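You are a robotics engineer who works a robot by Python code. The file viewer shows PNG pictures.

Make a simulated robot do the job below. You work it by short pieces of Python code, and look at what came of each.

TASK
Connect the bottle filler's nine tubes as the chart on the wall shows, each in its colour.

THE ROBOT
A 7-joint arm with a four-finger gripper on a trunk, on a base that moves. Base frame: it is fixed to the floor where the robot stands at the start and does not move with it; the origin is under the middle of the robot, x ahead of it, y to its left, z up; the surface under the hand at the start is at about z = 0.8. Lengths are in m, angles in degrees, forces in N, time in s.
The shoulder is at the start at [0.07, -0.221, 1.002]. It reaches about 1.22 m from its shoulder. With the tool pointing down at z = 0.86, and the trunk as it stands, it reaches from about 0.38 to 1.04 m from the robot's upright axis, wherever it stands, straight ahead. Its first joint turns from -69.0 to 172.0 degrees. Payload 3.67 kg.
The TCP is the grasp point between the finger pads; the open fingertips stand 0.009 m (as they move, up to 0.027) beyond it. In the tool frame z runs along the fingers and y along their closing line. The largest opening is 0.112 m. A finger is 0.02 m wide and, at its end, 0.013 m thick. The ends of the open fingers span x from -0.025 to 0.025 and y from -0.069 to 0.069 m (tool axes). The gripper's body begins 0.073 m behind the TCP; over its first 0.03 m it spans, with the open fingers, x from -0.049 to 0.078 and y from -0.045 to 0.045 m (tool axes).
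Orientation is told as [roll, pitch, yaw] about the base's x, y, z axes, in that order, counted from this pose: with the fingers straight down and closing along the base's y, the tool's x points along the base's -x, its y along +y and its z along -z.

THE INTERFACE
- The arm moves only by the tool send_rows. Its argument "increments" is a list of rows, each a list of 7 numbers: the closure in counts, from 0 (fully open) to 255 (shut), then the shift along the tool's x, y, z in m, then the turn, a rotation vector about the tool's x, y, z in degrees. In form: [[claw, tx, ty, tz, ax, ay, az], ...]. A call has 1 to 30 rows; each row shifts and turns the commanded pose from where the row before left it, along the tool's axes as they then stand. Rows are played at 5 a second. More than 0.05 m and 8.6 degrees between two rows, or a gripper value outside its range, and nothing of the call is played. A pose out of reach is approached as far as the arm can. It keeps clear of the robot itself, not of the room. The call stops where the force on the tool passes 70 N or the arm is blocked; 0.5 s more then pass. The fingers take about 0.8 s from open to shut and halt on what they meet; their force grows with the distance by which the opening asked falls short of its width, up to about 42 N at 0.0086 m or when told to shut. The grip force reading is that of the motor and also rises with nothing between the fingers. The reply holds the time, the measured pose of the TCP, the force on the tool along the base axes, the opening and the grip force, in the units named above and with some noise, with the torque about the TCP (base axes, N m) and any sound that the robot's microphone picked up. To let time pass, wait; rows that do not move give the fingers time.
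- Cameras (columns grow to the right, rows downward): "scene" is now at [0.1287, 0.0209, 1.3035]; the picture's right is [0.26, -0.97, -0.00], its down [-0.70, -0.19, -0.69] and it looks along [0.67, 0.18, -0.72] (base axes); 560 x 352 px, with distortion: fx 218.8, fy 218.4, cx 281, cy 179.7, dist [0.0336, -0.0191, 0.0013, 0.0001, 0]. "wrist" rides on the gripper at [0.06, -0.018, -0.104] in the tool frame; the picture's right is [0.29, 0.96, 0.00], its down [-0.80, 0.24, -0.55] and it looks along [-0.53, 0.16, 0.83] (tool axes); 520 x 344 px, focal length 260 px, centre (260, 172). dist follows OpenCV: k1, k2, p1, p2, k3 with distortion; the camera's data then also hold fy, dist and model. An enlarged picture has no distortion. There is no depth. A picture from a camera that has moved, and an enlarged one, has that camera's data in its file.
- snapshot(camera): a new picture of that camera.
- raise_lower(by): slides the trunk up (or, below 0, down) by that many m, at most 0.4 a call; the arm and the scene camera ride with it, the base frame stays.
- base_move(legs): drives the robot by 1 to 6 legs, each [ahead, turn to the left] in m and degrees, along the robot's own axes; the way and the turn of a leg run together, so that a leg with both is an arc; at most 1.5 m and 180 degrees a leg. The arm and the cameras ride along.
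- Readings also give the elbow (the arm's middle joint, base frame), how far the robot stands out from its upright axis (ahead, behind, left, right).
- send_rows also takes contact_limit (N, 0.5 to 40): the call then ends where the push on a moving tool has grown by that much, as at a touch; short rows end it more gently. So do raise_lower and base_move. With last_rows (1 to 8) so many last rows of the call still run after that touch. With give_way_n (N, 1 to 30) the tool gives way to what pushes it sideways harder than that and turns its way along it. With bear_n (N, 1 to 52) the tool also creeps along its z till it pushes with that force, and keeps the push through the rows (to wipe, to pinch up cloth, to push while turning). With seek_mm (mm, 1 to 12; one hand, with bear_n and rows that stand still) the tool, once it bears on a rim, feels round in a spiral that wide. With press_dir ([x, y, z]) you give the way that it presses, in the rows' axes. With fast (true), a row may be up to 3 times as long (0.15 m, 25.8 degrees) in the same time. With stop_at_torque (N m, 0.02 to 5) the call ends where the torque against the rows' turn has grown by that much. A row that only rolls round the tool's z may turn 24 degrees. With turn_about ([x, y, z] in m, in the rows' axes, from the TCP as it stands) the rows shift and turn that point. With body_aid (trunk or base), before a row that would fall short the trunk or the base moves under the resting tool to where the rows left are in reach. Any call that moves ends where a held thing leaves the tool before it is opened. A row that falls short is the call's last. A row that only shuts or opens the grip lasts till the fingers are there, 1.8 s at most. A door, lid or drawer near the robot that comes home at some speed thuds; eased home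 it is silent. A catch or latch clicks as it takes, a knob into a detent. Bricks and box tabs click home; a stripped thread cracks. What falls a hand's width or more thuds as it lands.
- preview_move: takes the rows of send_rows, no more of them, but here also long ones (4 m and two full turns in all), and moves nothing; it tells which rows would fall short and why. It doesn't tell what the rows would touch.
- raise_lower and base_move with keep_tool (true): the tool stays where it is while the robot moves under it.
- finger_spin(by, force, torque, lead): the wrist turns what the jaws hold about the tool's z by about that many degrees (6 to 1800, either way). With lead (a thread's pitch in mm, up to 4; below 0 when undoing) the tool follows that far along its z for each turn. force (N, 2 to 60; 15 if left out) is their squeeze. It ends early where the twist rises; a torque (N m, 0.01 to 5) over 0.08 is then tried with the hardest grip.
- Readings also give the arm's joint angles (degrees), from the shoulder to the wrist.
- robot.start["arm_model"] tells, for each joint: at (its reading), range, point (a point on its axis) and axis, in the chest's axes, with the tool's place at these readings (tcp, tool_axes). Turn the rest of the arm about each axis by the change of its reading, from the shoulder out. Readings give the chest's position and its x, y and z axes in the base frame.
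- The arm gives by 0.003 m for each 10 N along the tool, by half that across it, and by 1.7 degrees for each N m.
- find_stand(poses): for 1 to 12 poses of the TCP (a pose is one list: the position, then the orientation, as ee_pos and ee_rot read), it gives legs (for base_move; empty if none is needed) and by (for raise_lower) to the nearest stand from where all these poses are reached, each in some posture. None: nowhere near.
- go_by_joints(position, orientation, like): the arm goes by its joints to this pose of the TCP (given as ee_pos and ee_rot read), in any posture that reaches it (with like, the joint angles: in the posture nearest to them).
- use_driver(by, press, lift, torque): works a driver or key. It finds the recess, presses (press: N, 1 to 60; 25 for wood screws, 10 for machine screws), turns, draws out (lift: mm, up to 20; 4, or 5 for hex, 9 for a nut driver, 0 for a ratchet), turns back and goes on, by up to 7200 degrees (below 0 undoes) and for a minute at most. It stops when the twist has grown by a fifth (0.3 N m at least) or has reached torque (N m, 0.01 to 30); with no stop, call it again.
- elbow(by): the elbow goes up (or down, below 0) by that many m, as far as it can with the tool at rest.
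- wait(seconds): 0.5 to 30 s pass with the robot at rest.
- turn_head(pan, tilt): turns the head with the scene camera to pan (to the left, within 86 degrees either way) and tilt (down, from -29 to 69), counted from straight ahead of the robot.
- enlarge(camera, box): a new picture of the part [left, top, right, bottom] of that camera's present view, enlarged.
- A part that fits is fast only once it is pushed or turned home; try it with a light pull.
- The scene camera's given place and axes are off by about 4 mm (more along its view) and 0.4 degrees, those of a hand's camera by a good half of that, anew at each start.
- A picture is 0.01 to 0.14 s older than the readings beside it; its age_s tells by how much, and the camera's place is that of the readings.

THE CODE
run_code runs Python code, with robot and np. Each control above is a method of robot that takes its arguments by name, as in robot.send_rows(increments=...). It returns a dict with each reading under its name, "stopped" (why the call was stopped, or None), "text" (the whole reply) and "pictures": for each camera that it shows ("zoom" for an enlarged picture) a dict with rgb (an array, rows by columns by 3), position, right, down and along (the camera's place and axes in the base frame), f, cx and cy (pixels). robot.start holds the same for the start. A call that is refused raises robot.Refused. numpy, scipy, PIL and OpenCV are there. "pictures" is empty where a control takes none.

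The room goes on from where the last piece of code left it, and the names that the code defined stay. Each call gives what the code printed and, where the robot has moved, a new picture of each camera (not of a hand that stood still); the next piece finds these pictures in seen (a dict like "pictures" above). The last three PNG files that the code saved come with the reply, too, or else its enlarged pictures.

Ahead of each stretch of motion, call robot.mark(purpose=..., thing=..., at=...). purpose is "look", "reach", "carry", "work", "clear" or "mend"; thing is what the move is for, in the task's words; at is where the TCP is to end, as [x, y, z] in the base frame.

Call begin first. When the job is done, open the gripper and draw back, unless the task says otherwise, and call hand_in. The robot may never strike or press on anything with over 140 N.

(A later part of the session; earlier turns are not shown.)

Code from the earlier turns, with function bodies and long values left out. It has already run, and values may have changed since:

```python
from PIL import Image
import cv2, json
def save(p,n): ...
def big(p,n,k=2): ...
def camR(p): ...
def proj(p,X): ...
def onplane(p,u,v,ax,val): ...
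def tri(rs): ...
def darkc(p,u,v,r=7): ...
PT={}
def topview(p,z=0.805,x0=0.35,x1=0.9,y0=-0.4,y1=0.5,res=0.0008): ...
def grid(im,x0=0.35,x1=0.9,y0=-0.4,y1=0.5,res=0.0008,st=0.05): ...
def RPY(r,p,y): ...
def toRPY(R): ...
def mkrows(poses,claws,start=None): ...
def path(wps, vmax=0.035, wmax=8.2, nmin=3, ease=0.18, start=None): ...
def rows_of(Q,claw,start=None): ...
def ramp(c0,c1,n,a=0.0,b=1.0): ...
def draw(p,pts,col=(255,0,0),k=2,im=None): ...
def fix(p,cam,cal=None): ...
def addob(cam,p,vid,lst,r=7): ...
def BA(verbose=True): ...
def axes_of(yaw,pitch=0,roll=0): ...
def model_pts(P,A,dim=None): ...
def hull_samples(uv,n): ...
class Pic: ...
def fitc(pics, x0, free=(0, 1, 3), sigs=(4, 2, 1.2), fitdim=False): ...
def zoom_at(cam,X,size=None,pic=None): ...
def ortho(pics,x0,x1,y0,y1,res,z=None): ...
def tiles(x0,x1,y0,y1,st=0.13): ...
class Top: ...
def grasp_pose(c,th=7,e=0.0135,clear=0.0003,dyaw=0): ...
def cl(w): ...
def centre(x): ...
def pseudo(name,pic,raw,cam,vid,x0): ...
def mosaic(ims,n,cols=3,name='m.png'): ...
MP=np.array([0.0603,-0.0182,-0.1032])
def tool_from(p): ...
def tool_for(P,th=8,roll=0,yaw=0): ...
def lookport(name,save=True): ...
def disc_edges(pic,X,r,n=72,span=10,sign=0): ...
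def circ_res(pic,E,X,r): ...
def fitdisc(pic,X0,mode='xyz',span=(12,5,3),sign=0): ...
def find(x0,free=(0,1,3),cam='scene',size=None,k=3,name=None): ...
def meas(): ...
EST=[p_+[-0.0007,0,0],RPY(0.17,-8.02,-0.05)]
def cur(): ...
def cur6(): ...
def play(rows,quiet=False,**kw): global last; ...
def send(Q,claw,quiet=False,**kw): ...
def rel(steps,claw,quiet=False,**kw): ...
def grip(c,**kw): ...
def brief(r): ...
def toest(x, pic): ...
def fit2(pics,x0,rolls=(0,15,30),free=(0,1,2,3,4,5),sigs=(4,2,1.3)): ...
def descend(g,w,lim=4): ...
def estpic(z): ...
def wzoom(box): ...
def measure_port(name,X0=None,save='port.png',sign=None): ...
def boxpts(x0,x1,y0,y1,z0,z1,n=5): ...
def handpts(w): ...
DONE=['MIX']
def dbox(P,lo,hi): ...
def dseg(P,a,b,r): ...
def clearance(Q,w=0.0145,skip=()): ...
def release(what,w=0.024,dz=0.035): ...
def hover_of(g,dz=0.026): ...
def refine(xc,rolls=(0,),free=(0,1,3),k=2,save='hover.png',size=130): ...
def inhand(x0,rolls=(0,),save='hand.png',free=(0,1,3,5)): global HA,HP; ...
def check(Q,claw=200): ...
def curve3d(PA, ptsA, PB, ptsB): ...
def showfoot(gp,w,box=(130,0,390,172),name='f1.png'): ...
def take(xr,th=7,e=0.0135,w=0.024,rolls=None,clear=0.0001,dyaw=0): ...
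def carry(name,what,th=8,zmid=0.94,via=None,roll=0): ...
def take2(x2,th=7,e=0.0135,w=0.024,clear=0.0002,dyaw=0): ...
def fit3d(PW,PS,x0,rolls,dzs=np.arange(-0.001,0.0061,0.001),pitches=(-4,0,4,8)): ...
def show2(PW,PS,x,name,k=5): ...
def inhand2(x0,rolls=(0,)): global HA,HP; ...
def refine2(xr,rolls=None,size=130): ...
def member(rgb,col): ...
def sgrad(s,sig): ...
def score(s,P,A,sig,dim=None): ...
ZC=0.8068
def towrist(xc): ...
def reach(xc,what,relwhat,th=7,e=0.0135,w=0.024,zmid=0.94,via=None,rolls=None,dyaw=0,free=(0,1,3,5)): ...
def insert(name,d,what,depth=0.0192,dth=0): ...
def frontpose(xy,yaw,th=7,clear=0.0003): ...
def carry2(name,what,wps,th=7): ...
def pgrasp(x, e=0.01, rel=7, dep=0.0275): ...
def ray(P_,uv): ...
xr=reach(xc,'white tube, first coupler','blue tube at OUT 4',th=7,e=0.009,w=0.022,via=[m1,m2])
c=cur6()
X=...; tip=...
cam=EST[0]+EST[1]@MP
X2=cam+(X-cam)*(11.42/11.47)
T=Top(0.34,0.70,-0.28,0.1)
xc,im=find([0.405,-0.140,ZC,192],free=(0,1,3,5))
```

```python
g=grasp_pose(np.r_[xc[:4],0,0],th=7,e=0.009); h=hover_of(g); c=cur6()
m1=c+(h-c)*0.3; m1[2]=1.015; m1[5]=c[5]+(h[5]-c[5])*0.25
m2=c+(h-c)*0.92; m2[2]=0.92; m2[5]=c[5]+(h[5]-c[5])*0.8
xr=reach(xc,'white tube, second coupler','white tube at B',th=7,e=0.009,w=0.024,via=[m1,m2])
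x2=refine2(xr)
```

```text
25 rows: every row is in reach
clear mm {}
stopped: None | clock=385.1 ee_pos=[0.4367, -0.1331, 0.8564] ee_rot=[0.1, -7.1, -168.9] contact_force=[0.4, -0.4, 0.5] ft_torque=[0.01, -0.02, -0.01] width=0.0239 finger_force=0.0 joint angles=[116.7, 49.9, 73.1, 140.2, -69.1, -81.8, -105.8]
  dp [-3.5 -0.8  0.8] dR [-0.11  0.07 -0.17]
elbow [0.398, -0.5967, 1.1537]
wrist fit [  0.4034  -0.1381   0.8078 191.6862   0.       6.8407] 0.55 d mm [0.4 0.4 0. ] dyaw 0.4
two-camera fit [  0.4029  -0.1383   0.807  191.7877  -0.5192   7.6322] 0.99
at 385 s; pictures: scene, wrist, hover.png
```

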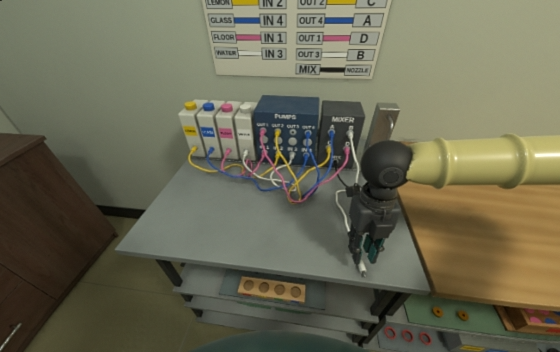

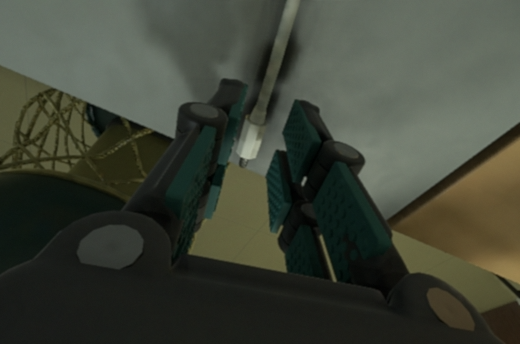

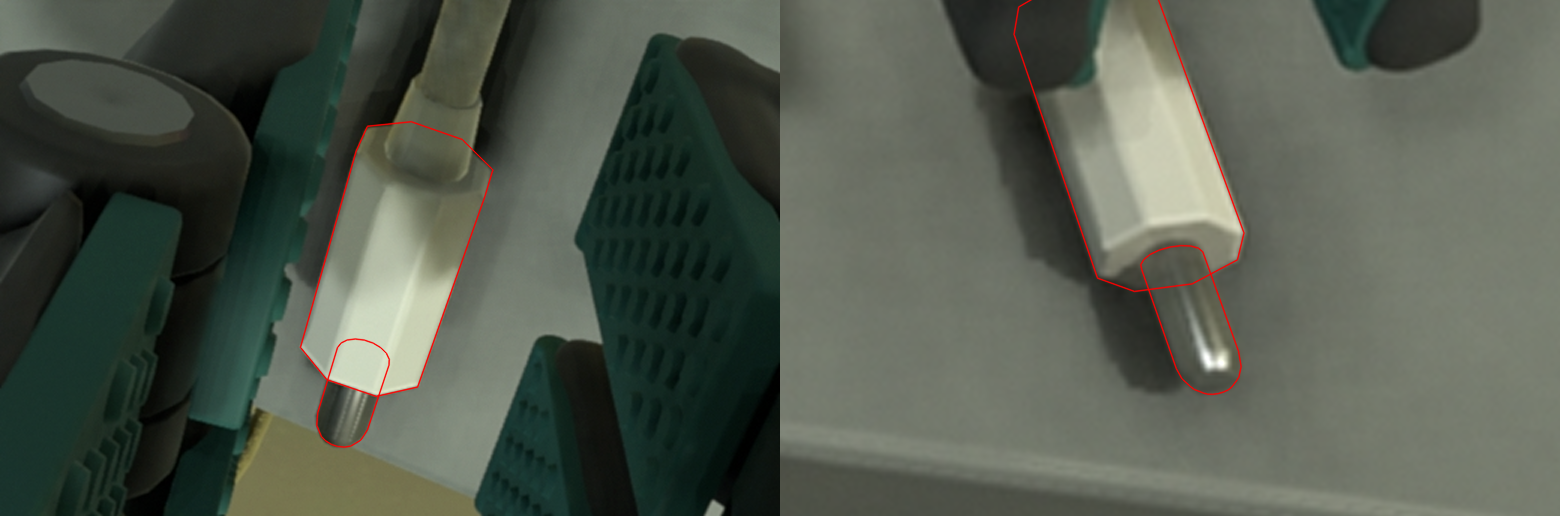

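```python
xr[2]=0.8074; xr[4]=0
x=take(xr,e=0.009,w=0.024,rolls=(0,7))
clearance(tool_for(PT['OUT3']+[0.001,0,0],th=7)); print(cur6())
```

```text
stopped: None | clock=386.9 ee_pos=[0.4406, -0.1295, 0.8308] ee_rot=[0.1, -7.2, -168.3] contact_force=[0.0, 0.3, 0.5] ft_torque=[-0.04, -0.02, -0.02] width=0.0235 finger_force=0.1 joint angles=[114.5, 49.2, 71.7, 140.0, -72.3, -80.4, -105.7]
  dp [1.1 0.9 1.2] dR [-0.15  0.11 -0.04]
height over aim mm 1.2
stopped: None | clock=387.5 ee_pos=[0.4407, -0.1298, 0.8307] ee_rot=[0.1, -7.2, -168.3] contact_force=[0.0, 0.5, -0.3] ft_torque=[-0.02, 0.02, 0.0] width=0.0143 finger_force=42.7 joint angles=[114.5, 49.3, 71.7, 140.0, -72.3, -80.4, -105.8]
  > mean force: [-0.02, -0.43, 0.82]
  dp [0.6 0.  0.4] dR [-0.1   0.09 -0.03]
in hand [-35.   -0.2  27.8] axis [-0.992  0.012  0.123] roll 3.8 score 0.36
clear mm {'pump/mixer': 9}
[  0.4407  -0.13     0.8307   0.0507  -7.0635 191.6621]
at 388 s; pictures: scene, wrist, hand.png
```

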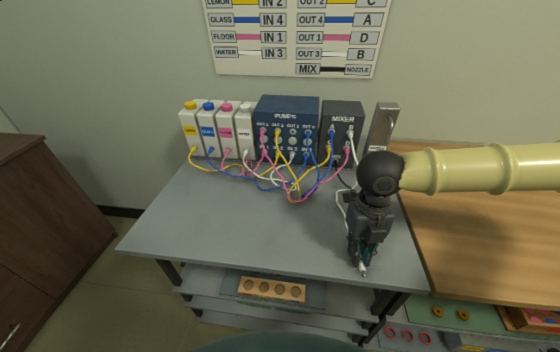

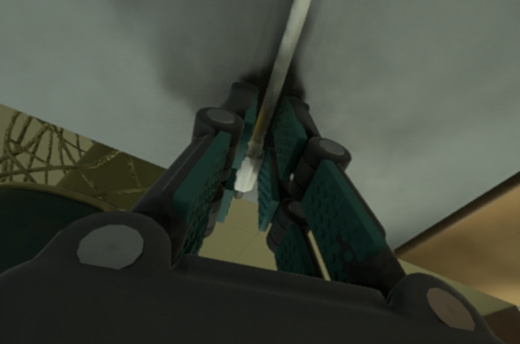

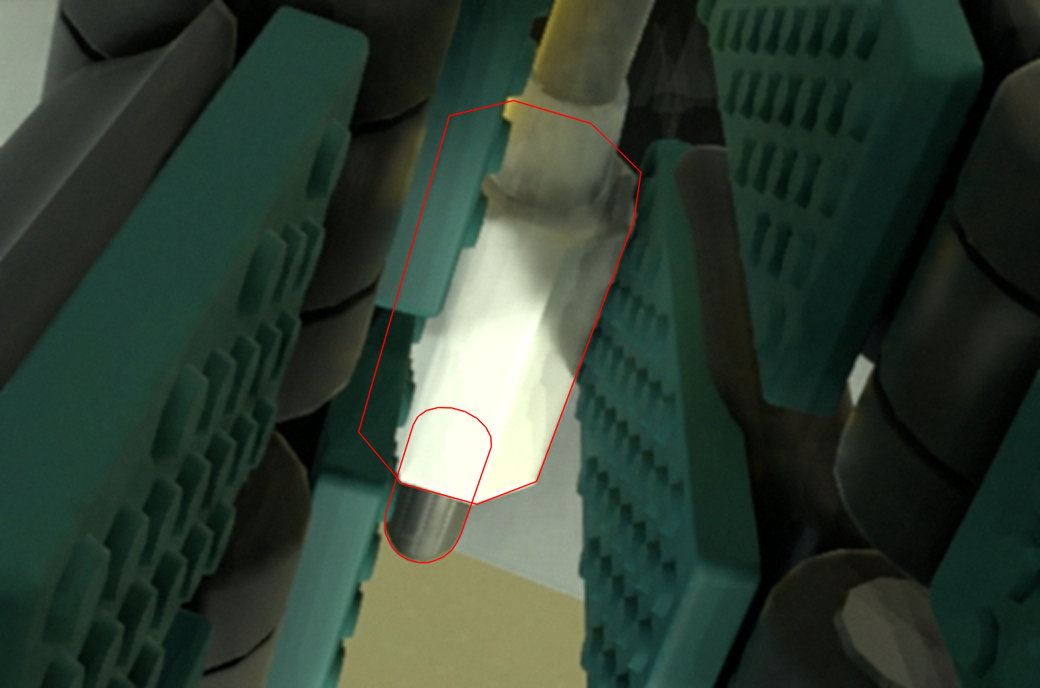

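```python
c=cur6()
X,tip=carry2('OUT3','white tube to OUT 3',[c+[0.012,0.003,0.035,0,0,-10],[0.485,-0.04,0.97,0,-7,128],[0.595,0.065,1.01,0,-7,52]])
z=zoom_at('scene',np.array([0.70,0.02,0.89]),size=150); big(z,'s.png',2)
```

```text
seated: clear mm {'pump/mixer': 9}
24 rows: every row is in reach
clear mm {}
stopped: None | clock=392.8 ee_pos=[0.7403, 0.0711, 0.9671] ee_rot=[0.1, -7.0, -0.2] contact_force=[0.6, -0.9, -1.3] ft_torque=[0.03, 0.01, 0.05] width=0.0143 finger_force=41.6 joint angles=[137.1, 10.0, 48.4, 95.0, -47.2, -61.5, 58.5]
  dp [ 0.8  0.9 -0.7] dR [ 0.18 -0.   -0.16]
elbow [0.4412, -0.2828, 1.3648]
OUT3 port [0.8027 0.0711 0.9451] d [0.  0.4 0.1] radii [11.4   3.94] n 52 | port-tip mm [11.5 -0.3  0.5] axis [ 1.     0.012 -0.001]
at 393 s; pictures: scene, wrist, port.png, s.png
```

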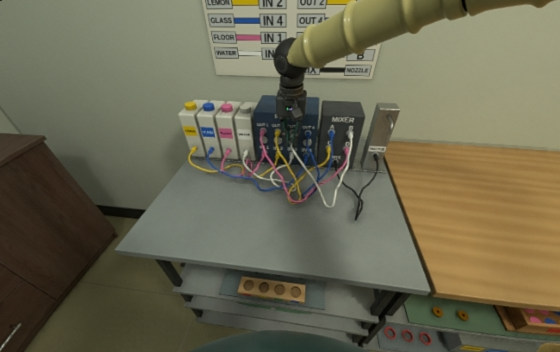

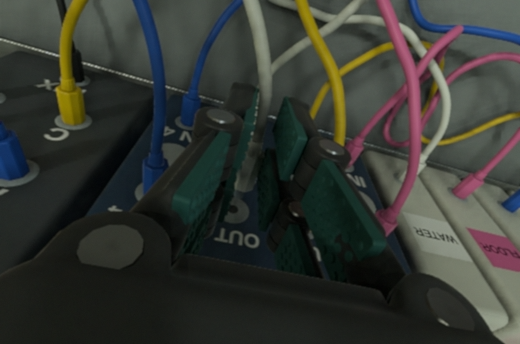

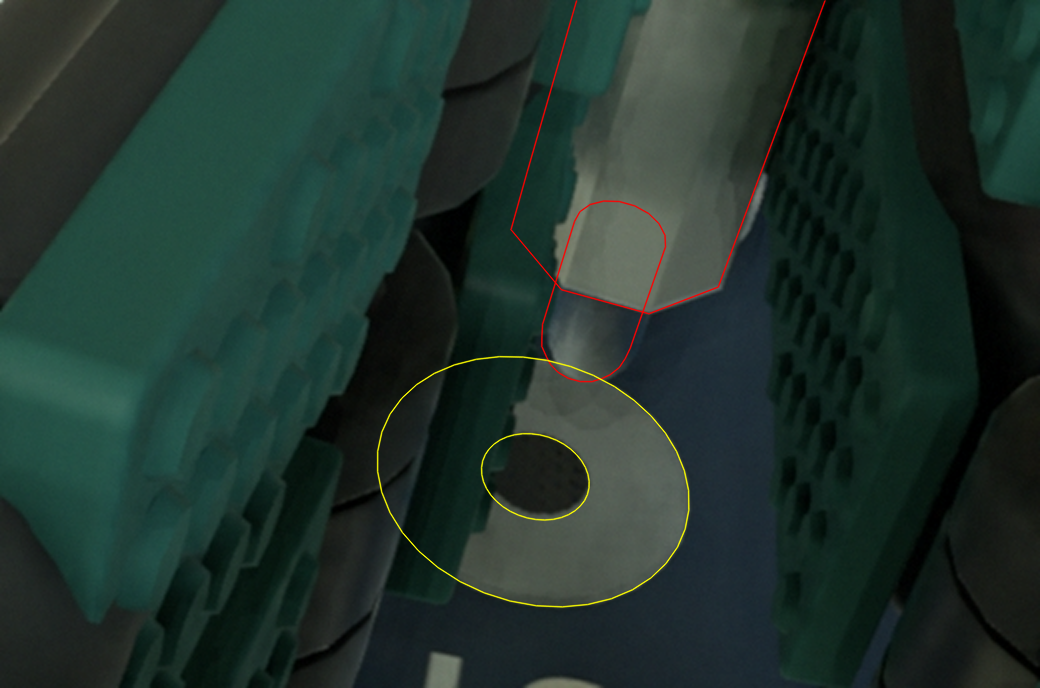

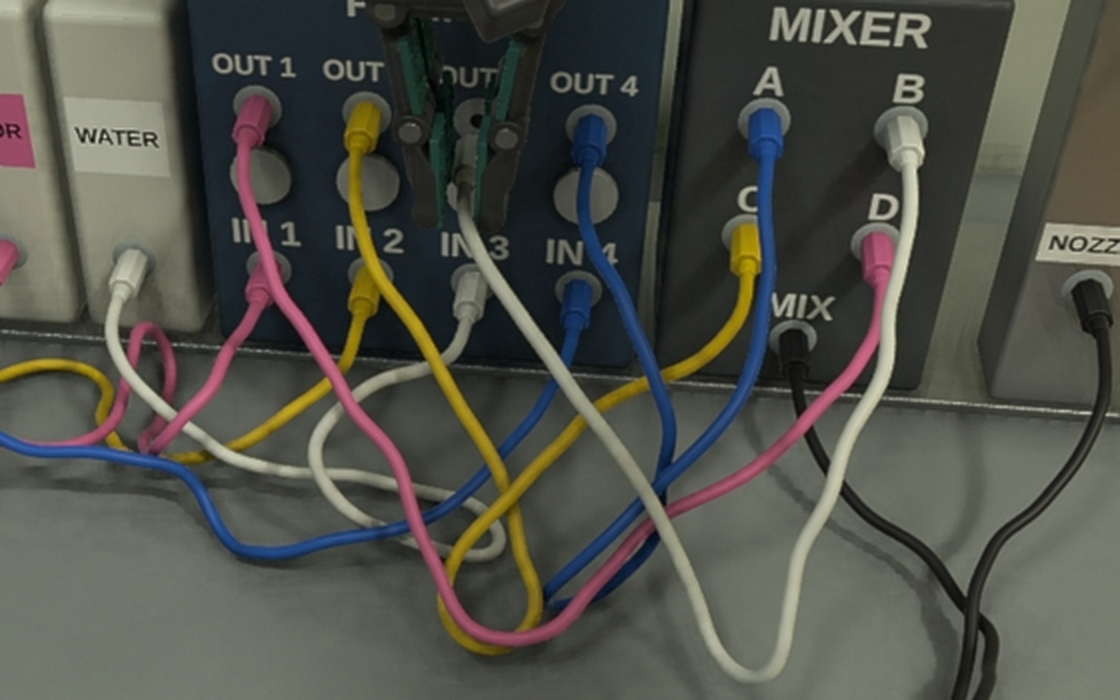

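```python
ok=insert('OUT3',X-tip+[0,-0.0002,0],'white tube into OUT 3',depth=0.0188); print(ok,len(DONE),DONE)
```

```text
stopped: None | clock=395.2 ee_pos=[0.7645, 0.0701, 0.9693] ee_rot=[0.1, -6.2, 0.0] contact_force=[-12.0, 0.6, -2.2] ft_torque=[0.03, 0.31, 0.05] width=0.0143 finger_force=42.0 joint angles=[135.3, 9.3, 48.1, 90.6, -46.3, -63.1, 55.5]
  > heard: snap
  dp [-5.5 -0.2  0.8] dR [0.08 0.72 0.01]
snap True push 12.0 went [24.8 -0.7  1.4]
stopped: None | clock=396.1 ee_pos=[0.7642, 0.07, 0.9688] ee_rot=[0.3, -6.9, 0.1] contact_force=[4.8, 2.0, -1.7] ft_torque=[0.03, -0.06, 0.1] width=0.0143 finger_force=41.4 joint angles=[135.8, 9.3, 47.9, 91.3, -46.7, -62.2, 56.0]
  > mean force: [4.46, 1.79, -1.69]
  dp [ 0.8 -0.3  0. ] dR [0.19 0.05 0.15]
after pull: went [25.  -0.8  0.5] expected 25.0
True 18 ['MIX', 'NOZZLE', 'IN2', 'LEMON', 'IN3', 'WATER', 'IN1', 'FLOOR', 'IN4', 'GLASS', 'OUT2', 'C', 'D', 'OUT1', 'A', 'OUT4', 'B', 'OUT3']
at 396 s; pictures: scene, wrist
```

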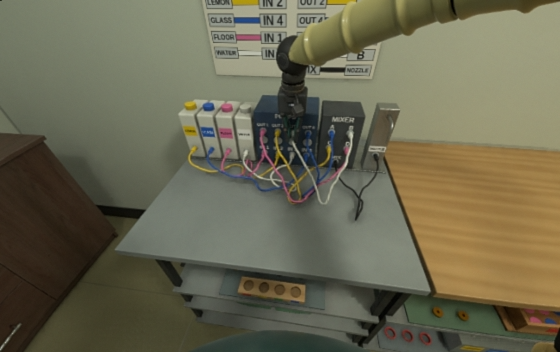

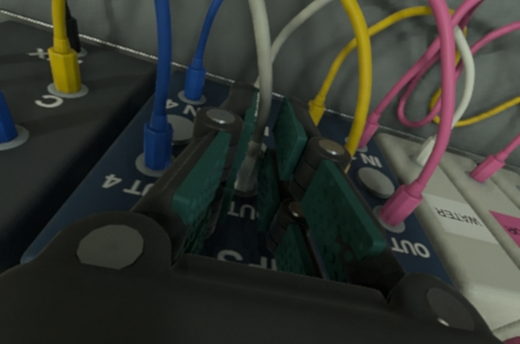

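```python
p,R=cur(); c=cur6(); up=c.copy(); up[:3]=p-R[:,2]*0.04+[-0.005,0,0]
end=np.array([0.50,-0.22,1.02,0,-4,0])
Q=path([up,[0.66,0.02,1.04,0,-6,0],end],vmax=0.04,wmax=8.5)
if check(Q):
    robot.mark(purpose='clear',thing='white tube at OUT 3',at=list(map(float,end[:3])))
    grip(cl(0.024),quiet=True)
    send(Q,ramp(cl(0.024),0,len(Q),0.35,0.9))
    big(robot.enlarge(camera='scene',box=[170,90,290,190])['pictures']['zoom'],'a.png',2)
    big(robot.enlarge(camera='scene',box=[250,90,410,200])['pictures']['zoom'],'b.png',2.2)
    big(robot.enlarge(camera='scene',box=[195,0,405,90])['pictures']['zoom'],'c.png',2)
```

```text
13 rows: every row is in reach
clear mm {}
stopped: None | clock=400.6 ee_pos=[0.498, -0.2198, 1.0207] ee_rot=[0.1, -4.1, 0.1] contact_force=[-0.4, -0.9, -0.4] ft_torque=[0.02, 0.04, 0.02] width=0.1116 finger_force=0.0 joint angles=[155.3, 54.2, 49.1, 131.7, -57.3, -79.8, 61.9]
  dp [-1.8 -0.4  0.6] dR [ 0.14 -0.12  0.07]
at 401 s; pictures: scene, wrist, a.png, b.png, c.png
```

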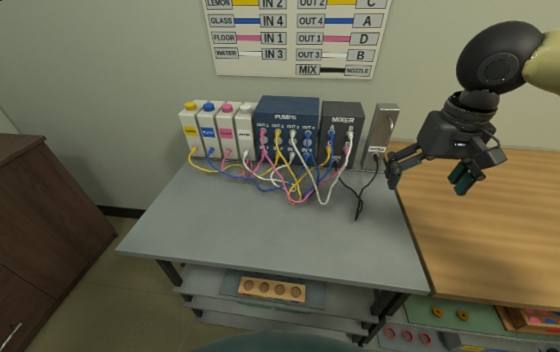

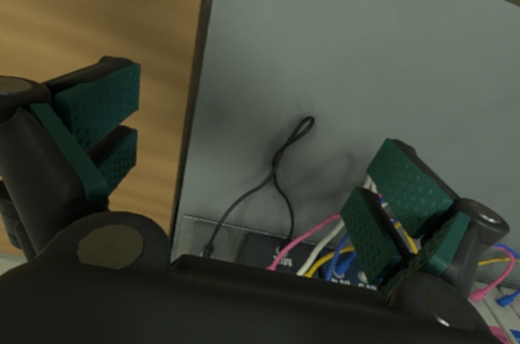

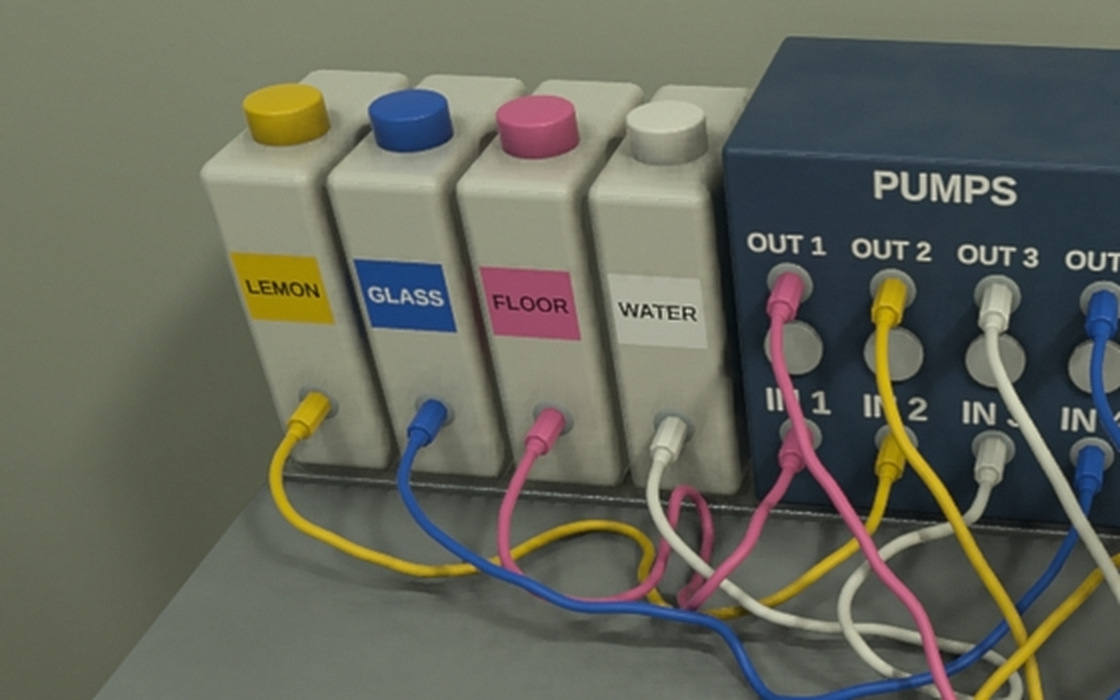

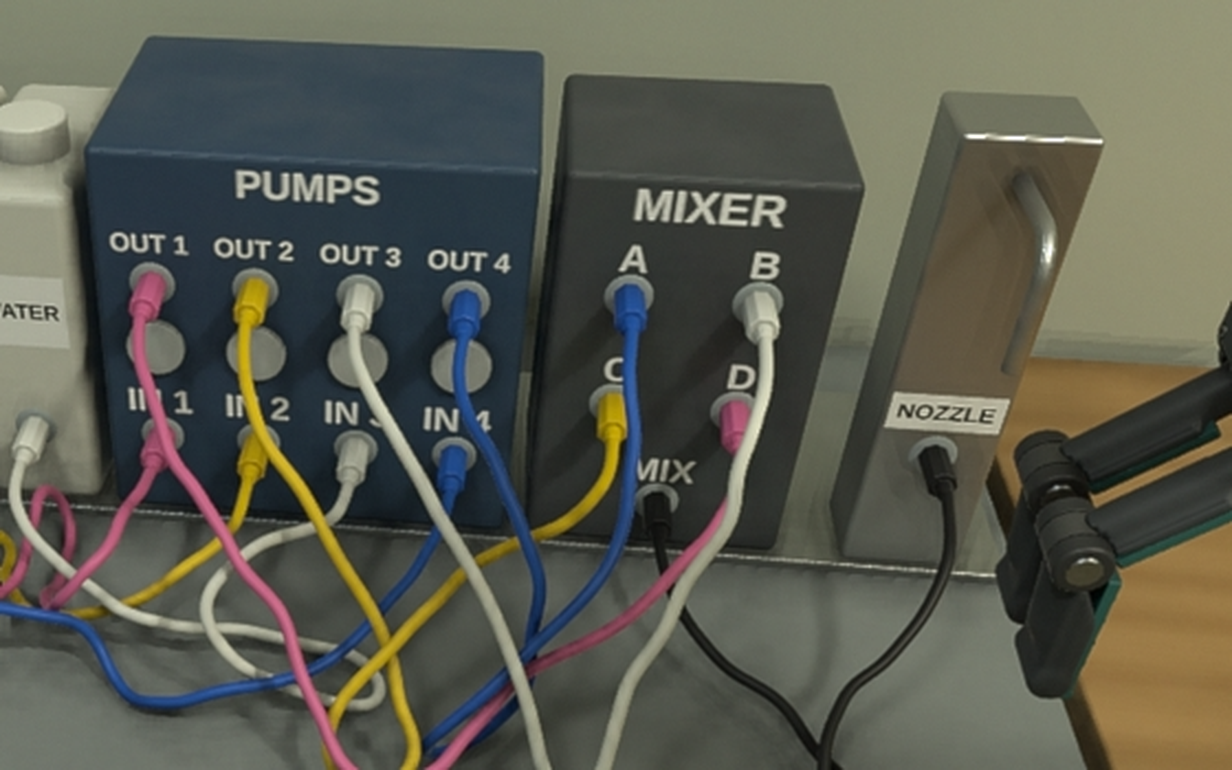

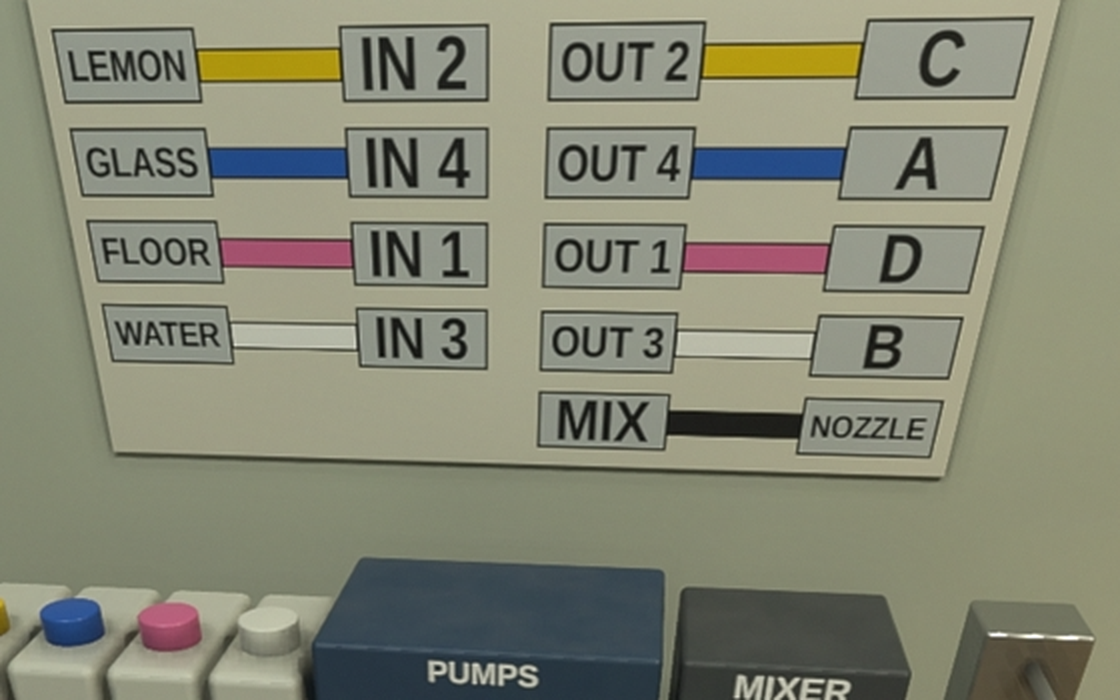

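```python
ims=[]
for n in ['LEMON','GLASS','FLOOR','WATER','IN1','IN2','IN3','IN4','MIX','OUT1','OUT2','OUT3','OUT4','A','B','C','D','NOZZLE']:
    P_=Pic(zoom_at('scene',PT[n]-[0.012,0,0]),'s'); k=3
    base=cv2.resize(np.clip(P_.rgb*1.25,0,255).astype(np.uint8),None,fx=k,fy=k,interpolation=cv2.INTER_CUBIC)
    im=P_.show([(np.array(PT[n]),axes_of(0,0,0))],k,im=base)
    u,v=(P_.proj(PT[n]-[0.012,0,0])[0]*k).astype(int)
    cr=np.ascontiguousarray(np.pad(im,((200,200),(200,200),(0,0)))[v+200-140:v+200+140,u+200-115:u+200+115])
    cv2.putText(cr,n,(4,20),cv2.FONT_HERSHEY_SIMPLEX,0.6,(0,255,0),2); ims.append(cr)
mosaic(ims,18,cols=6)
```

```text
at 401 s; pictures: m.png
```

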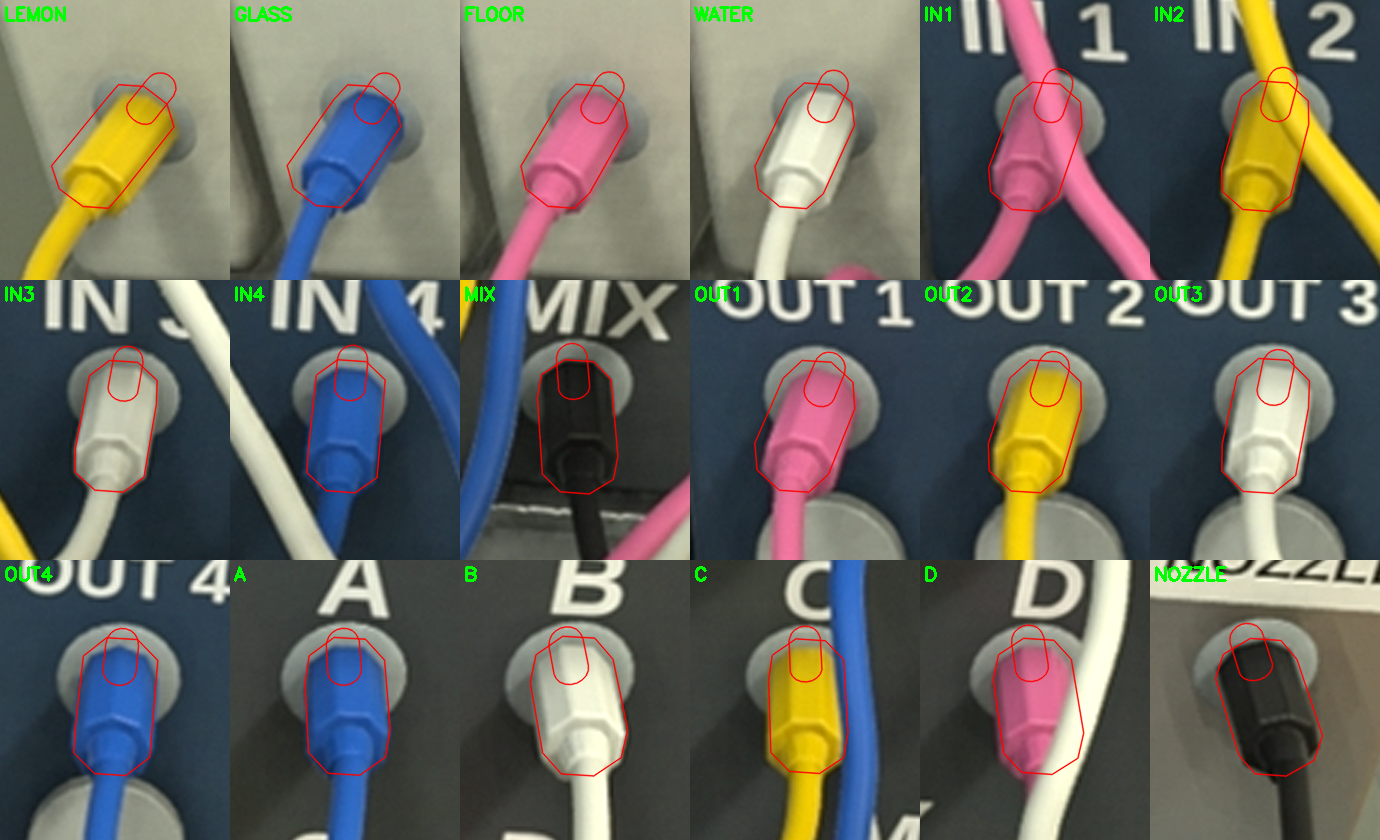

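Request:
hand_in()

```text
Handed in.
```

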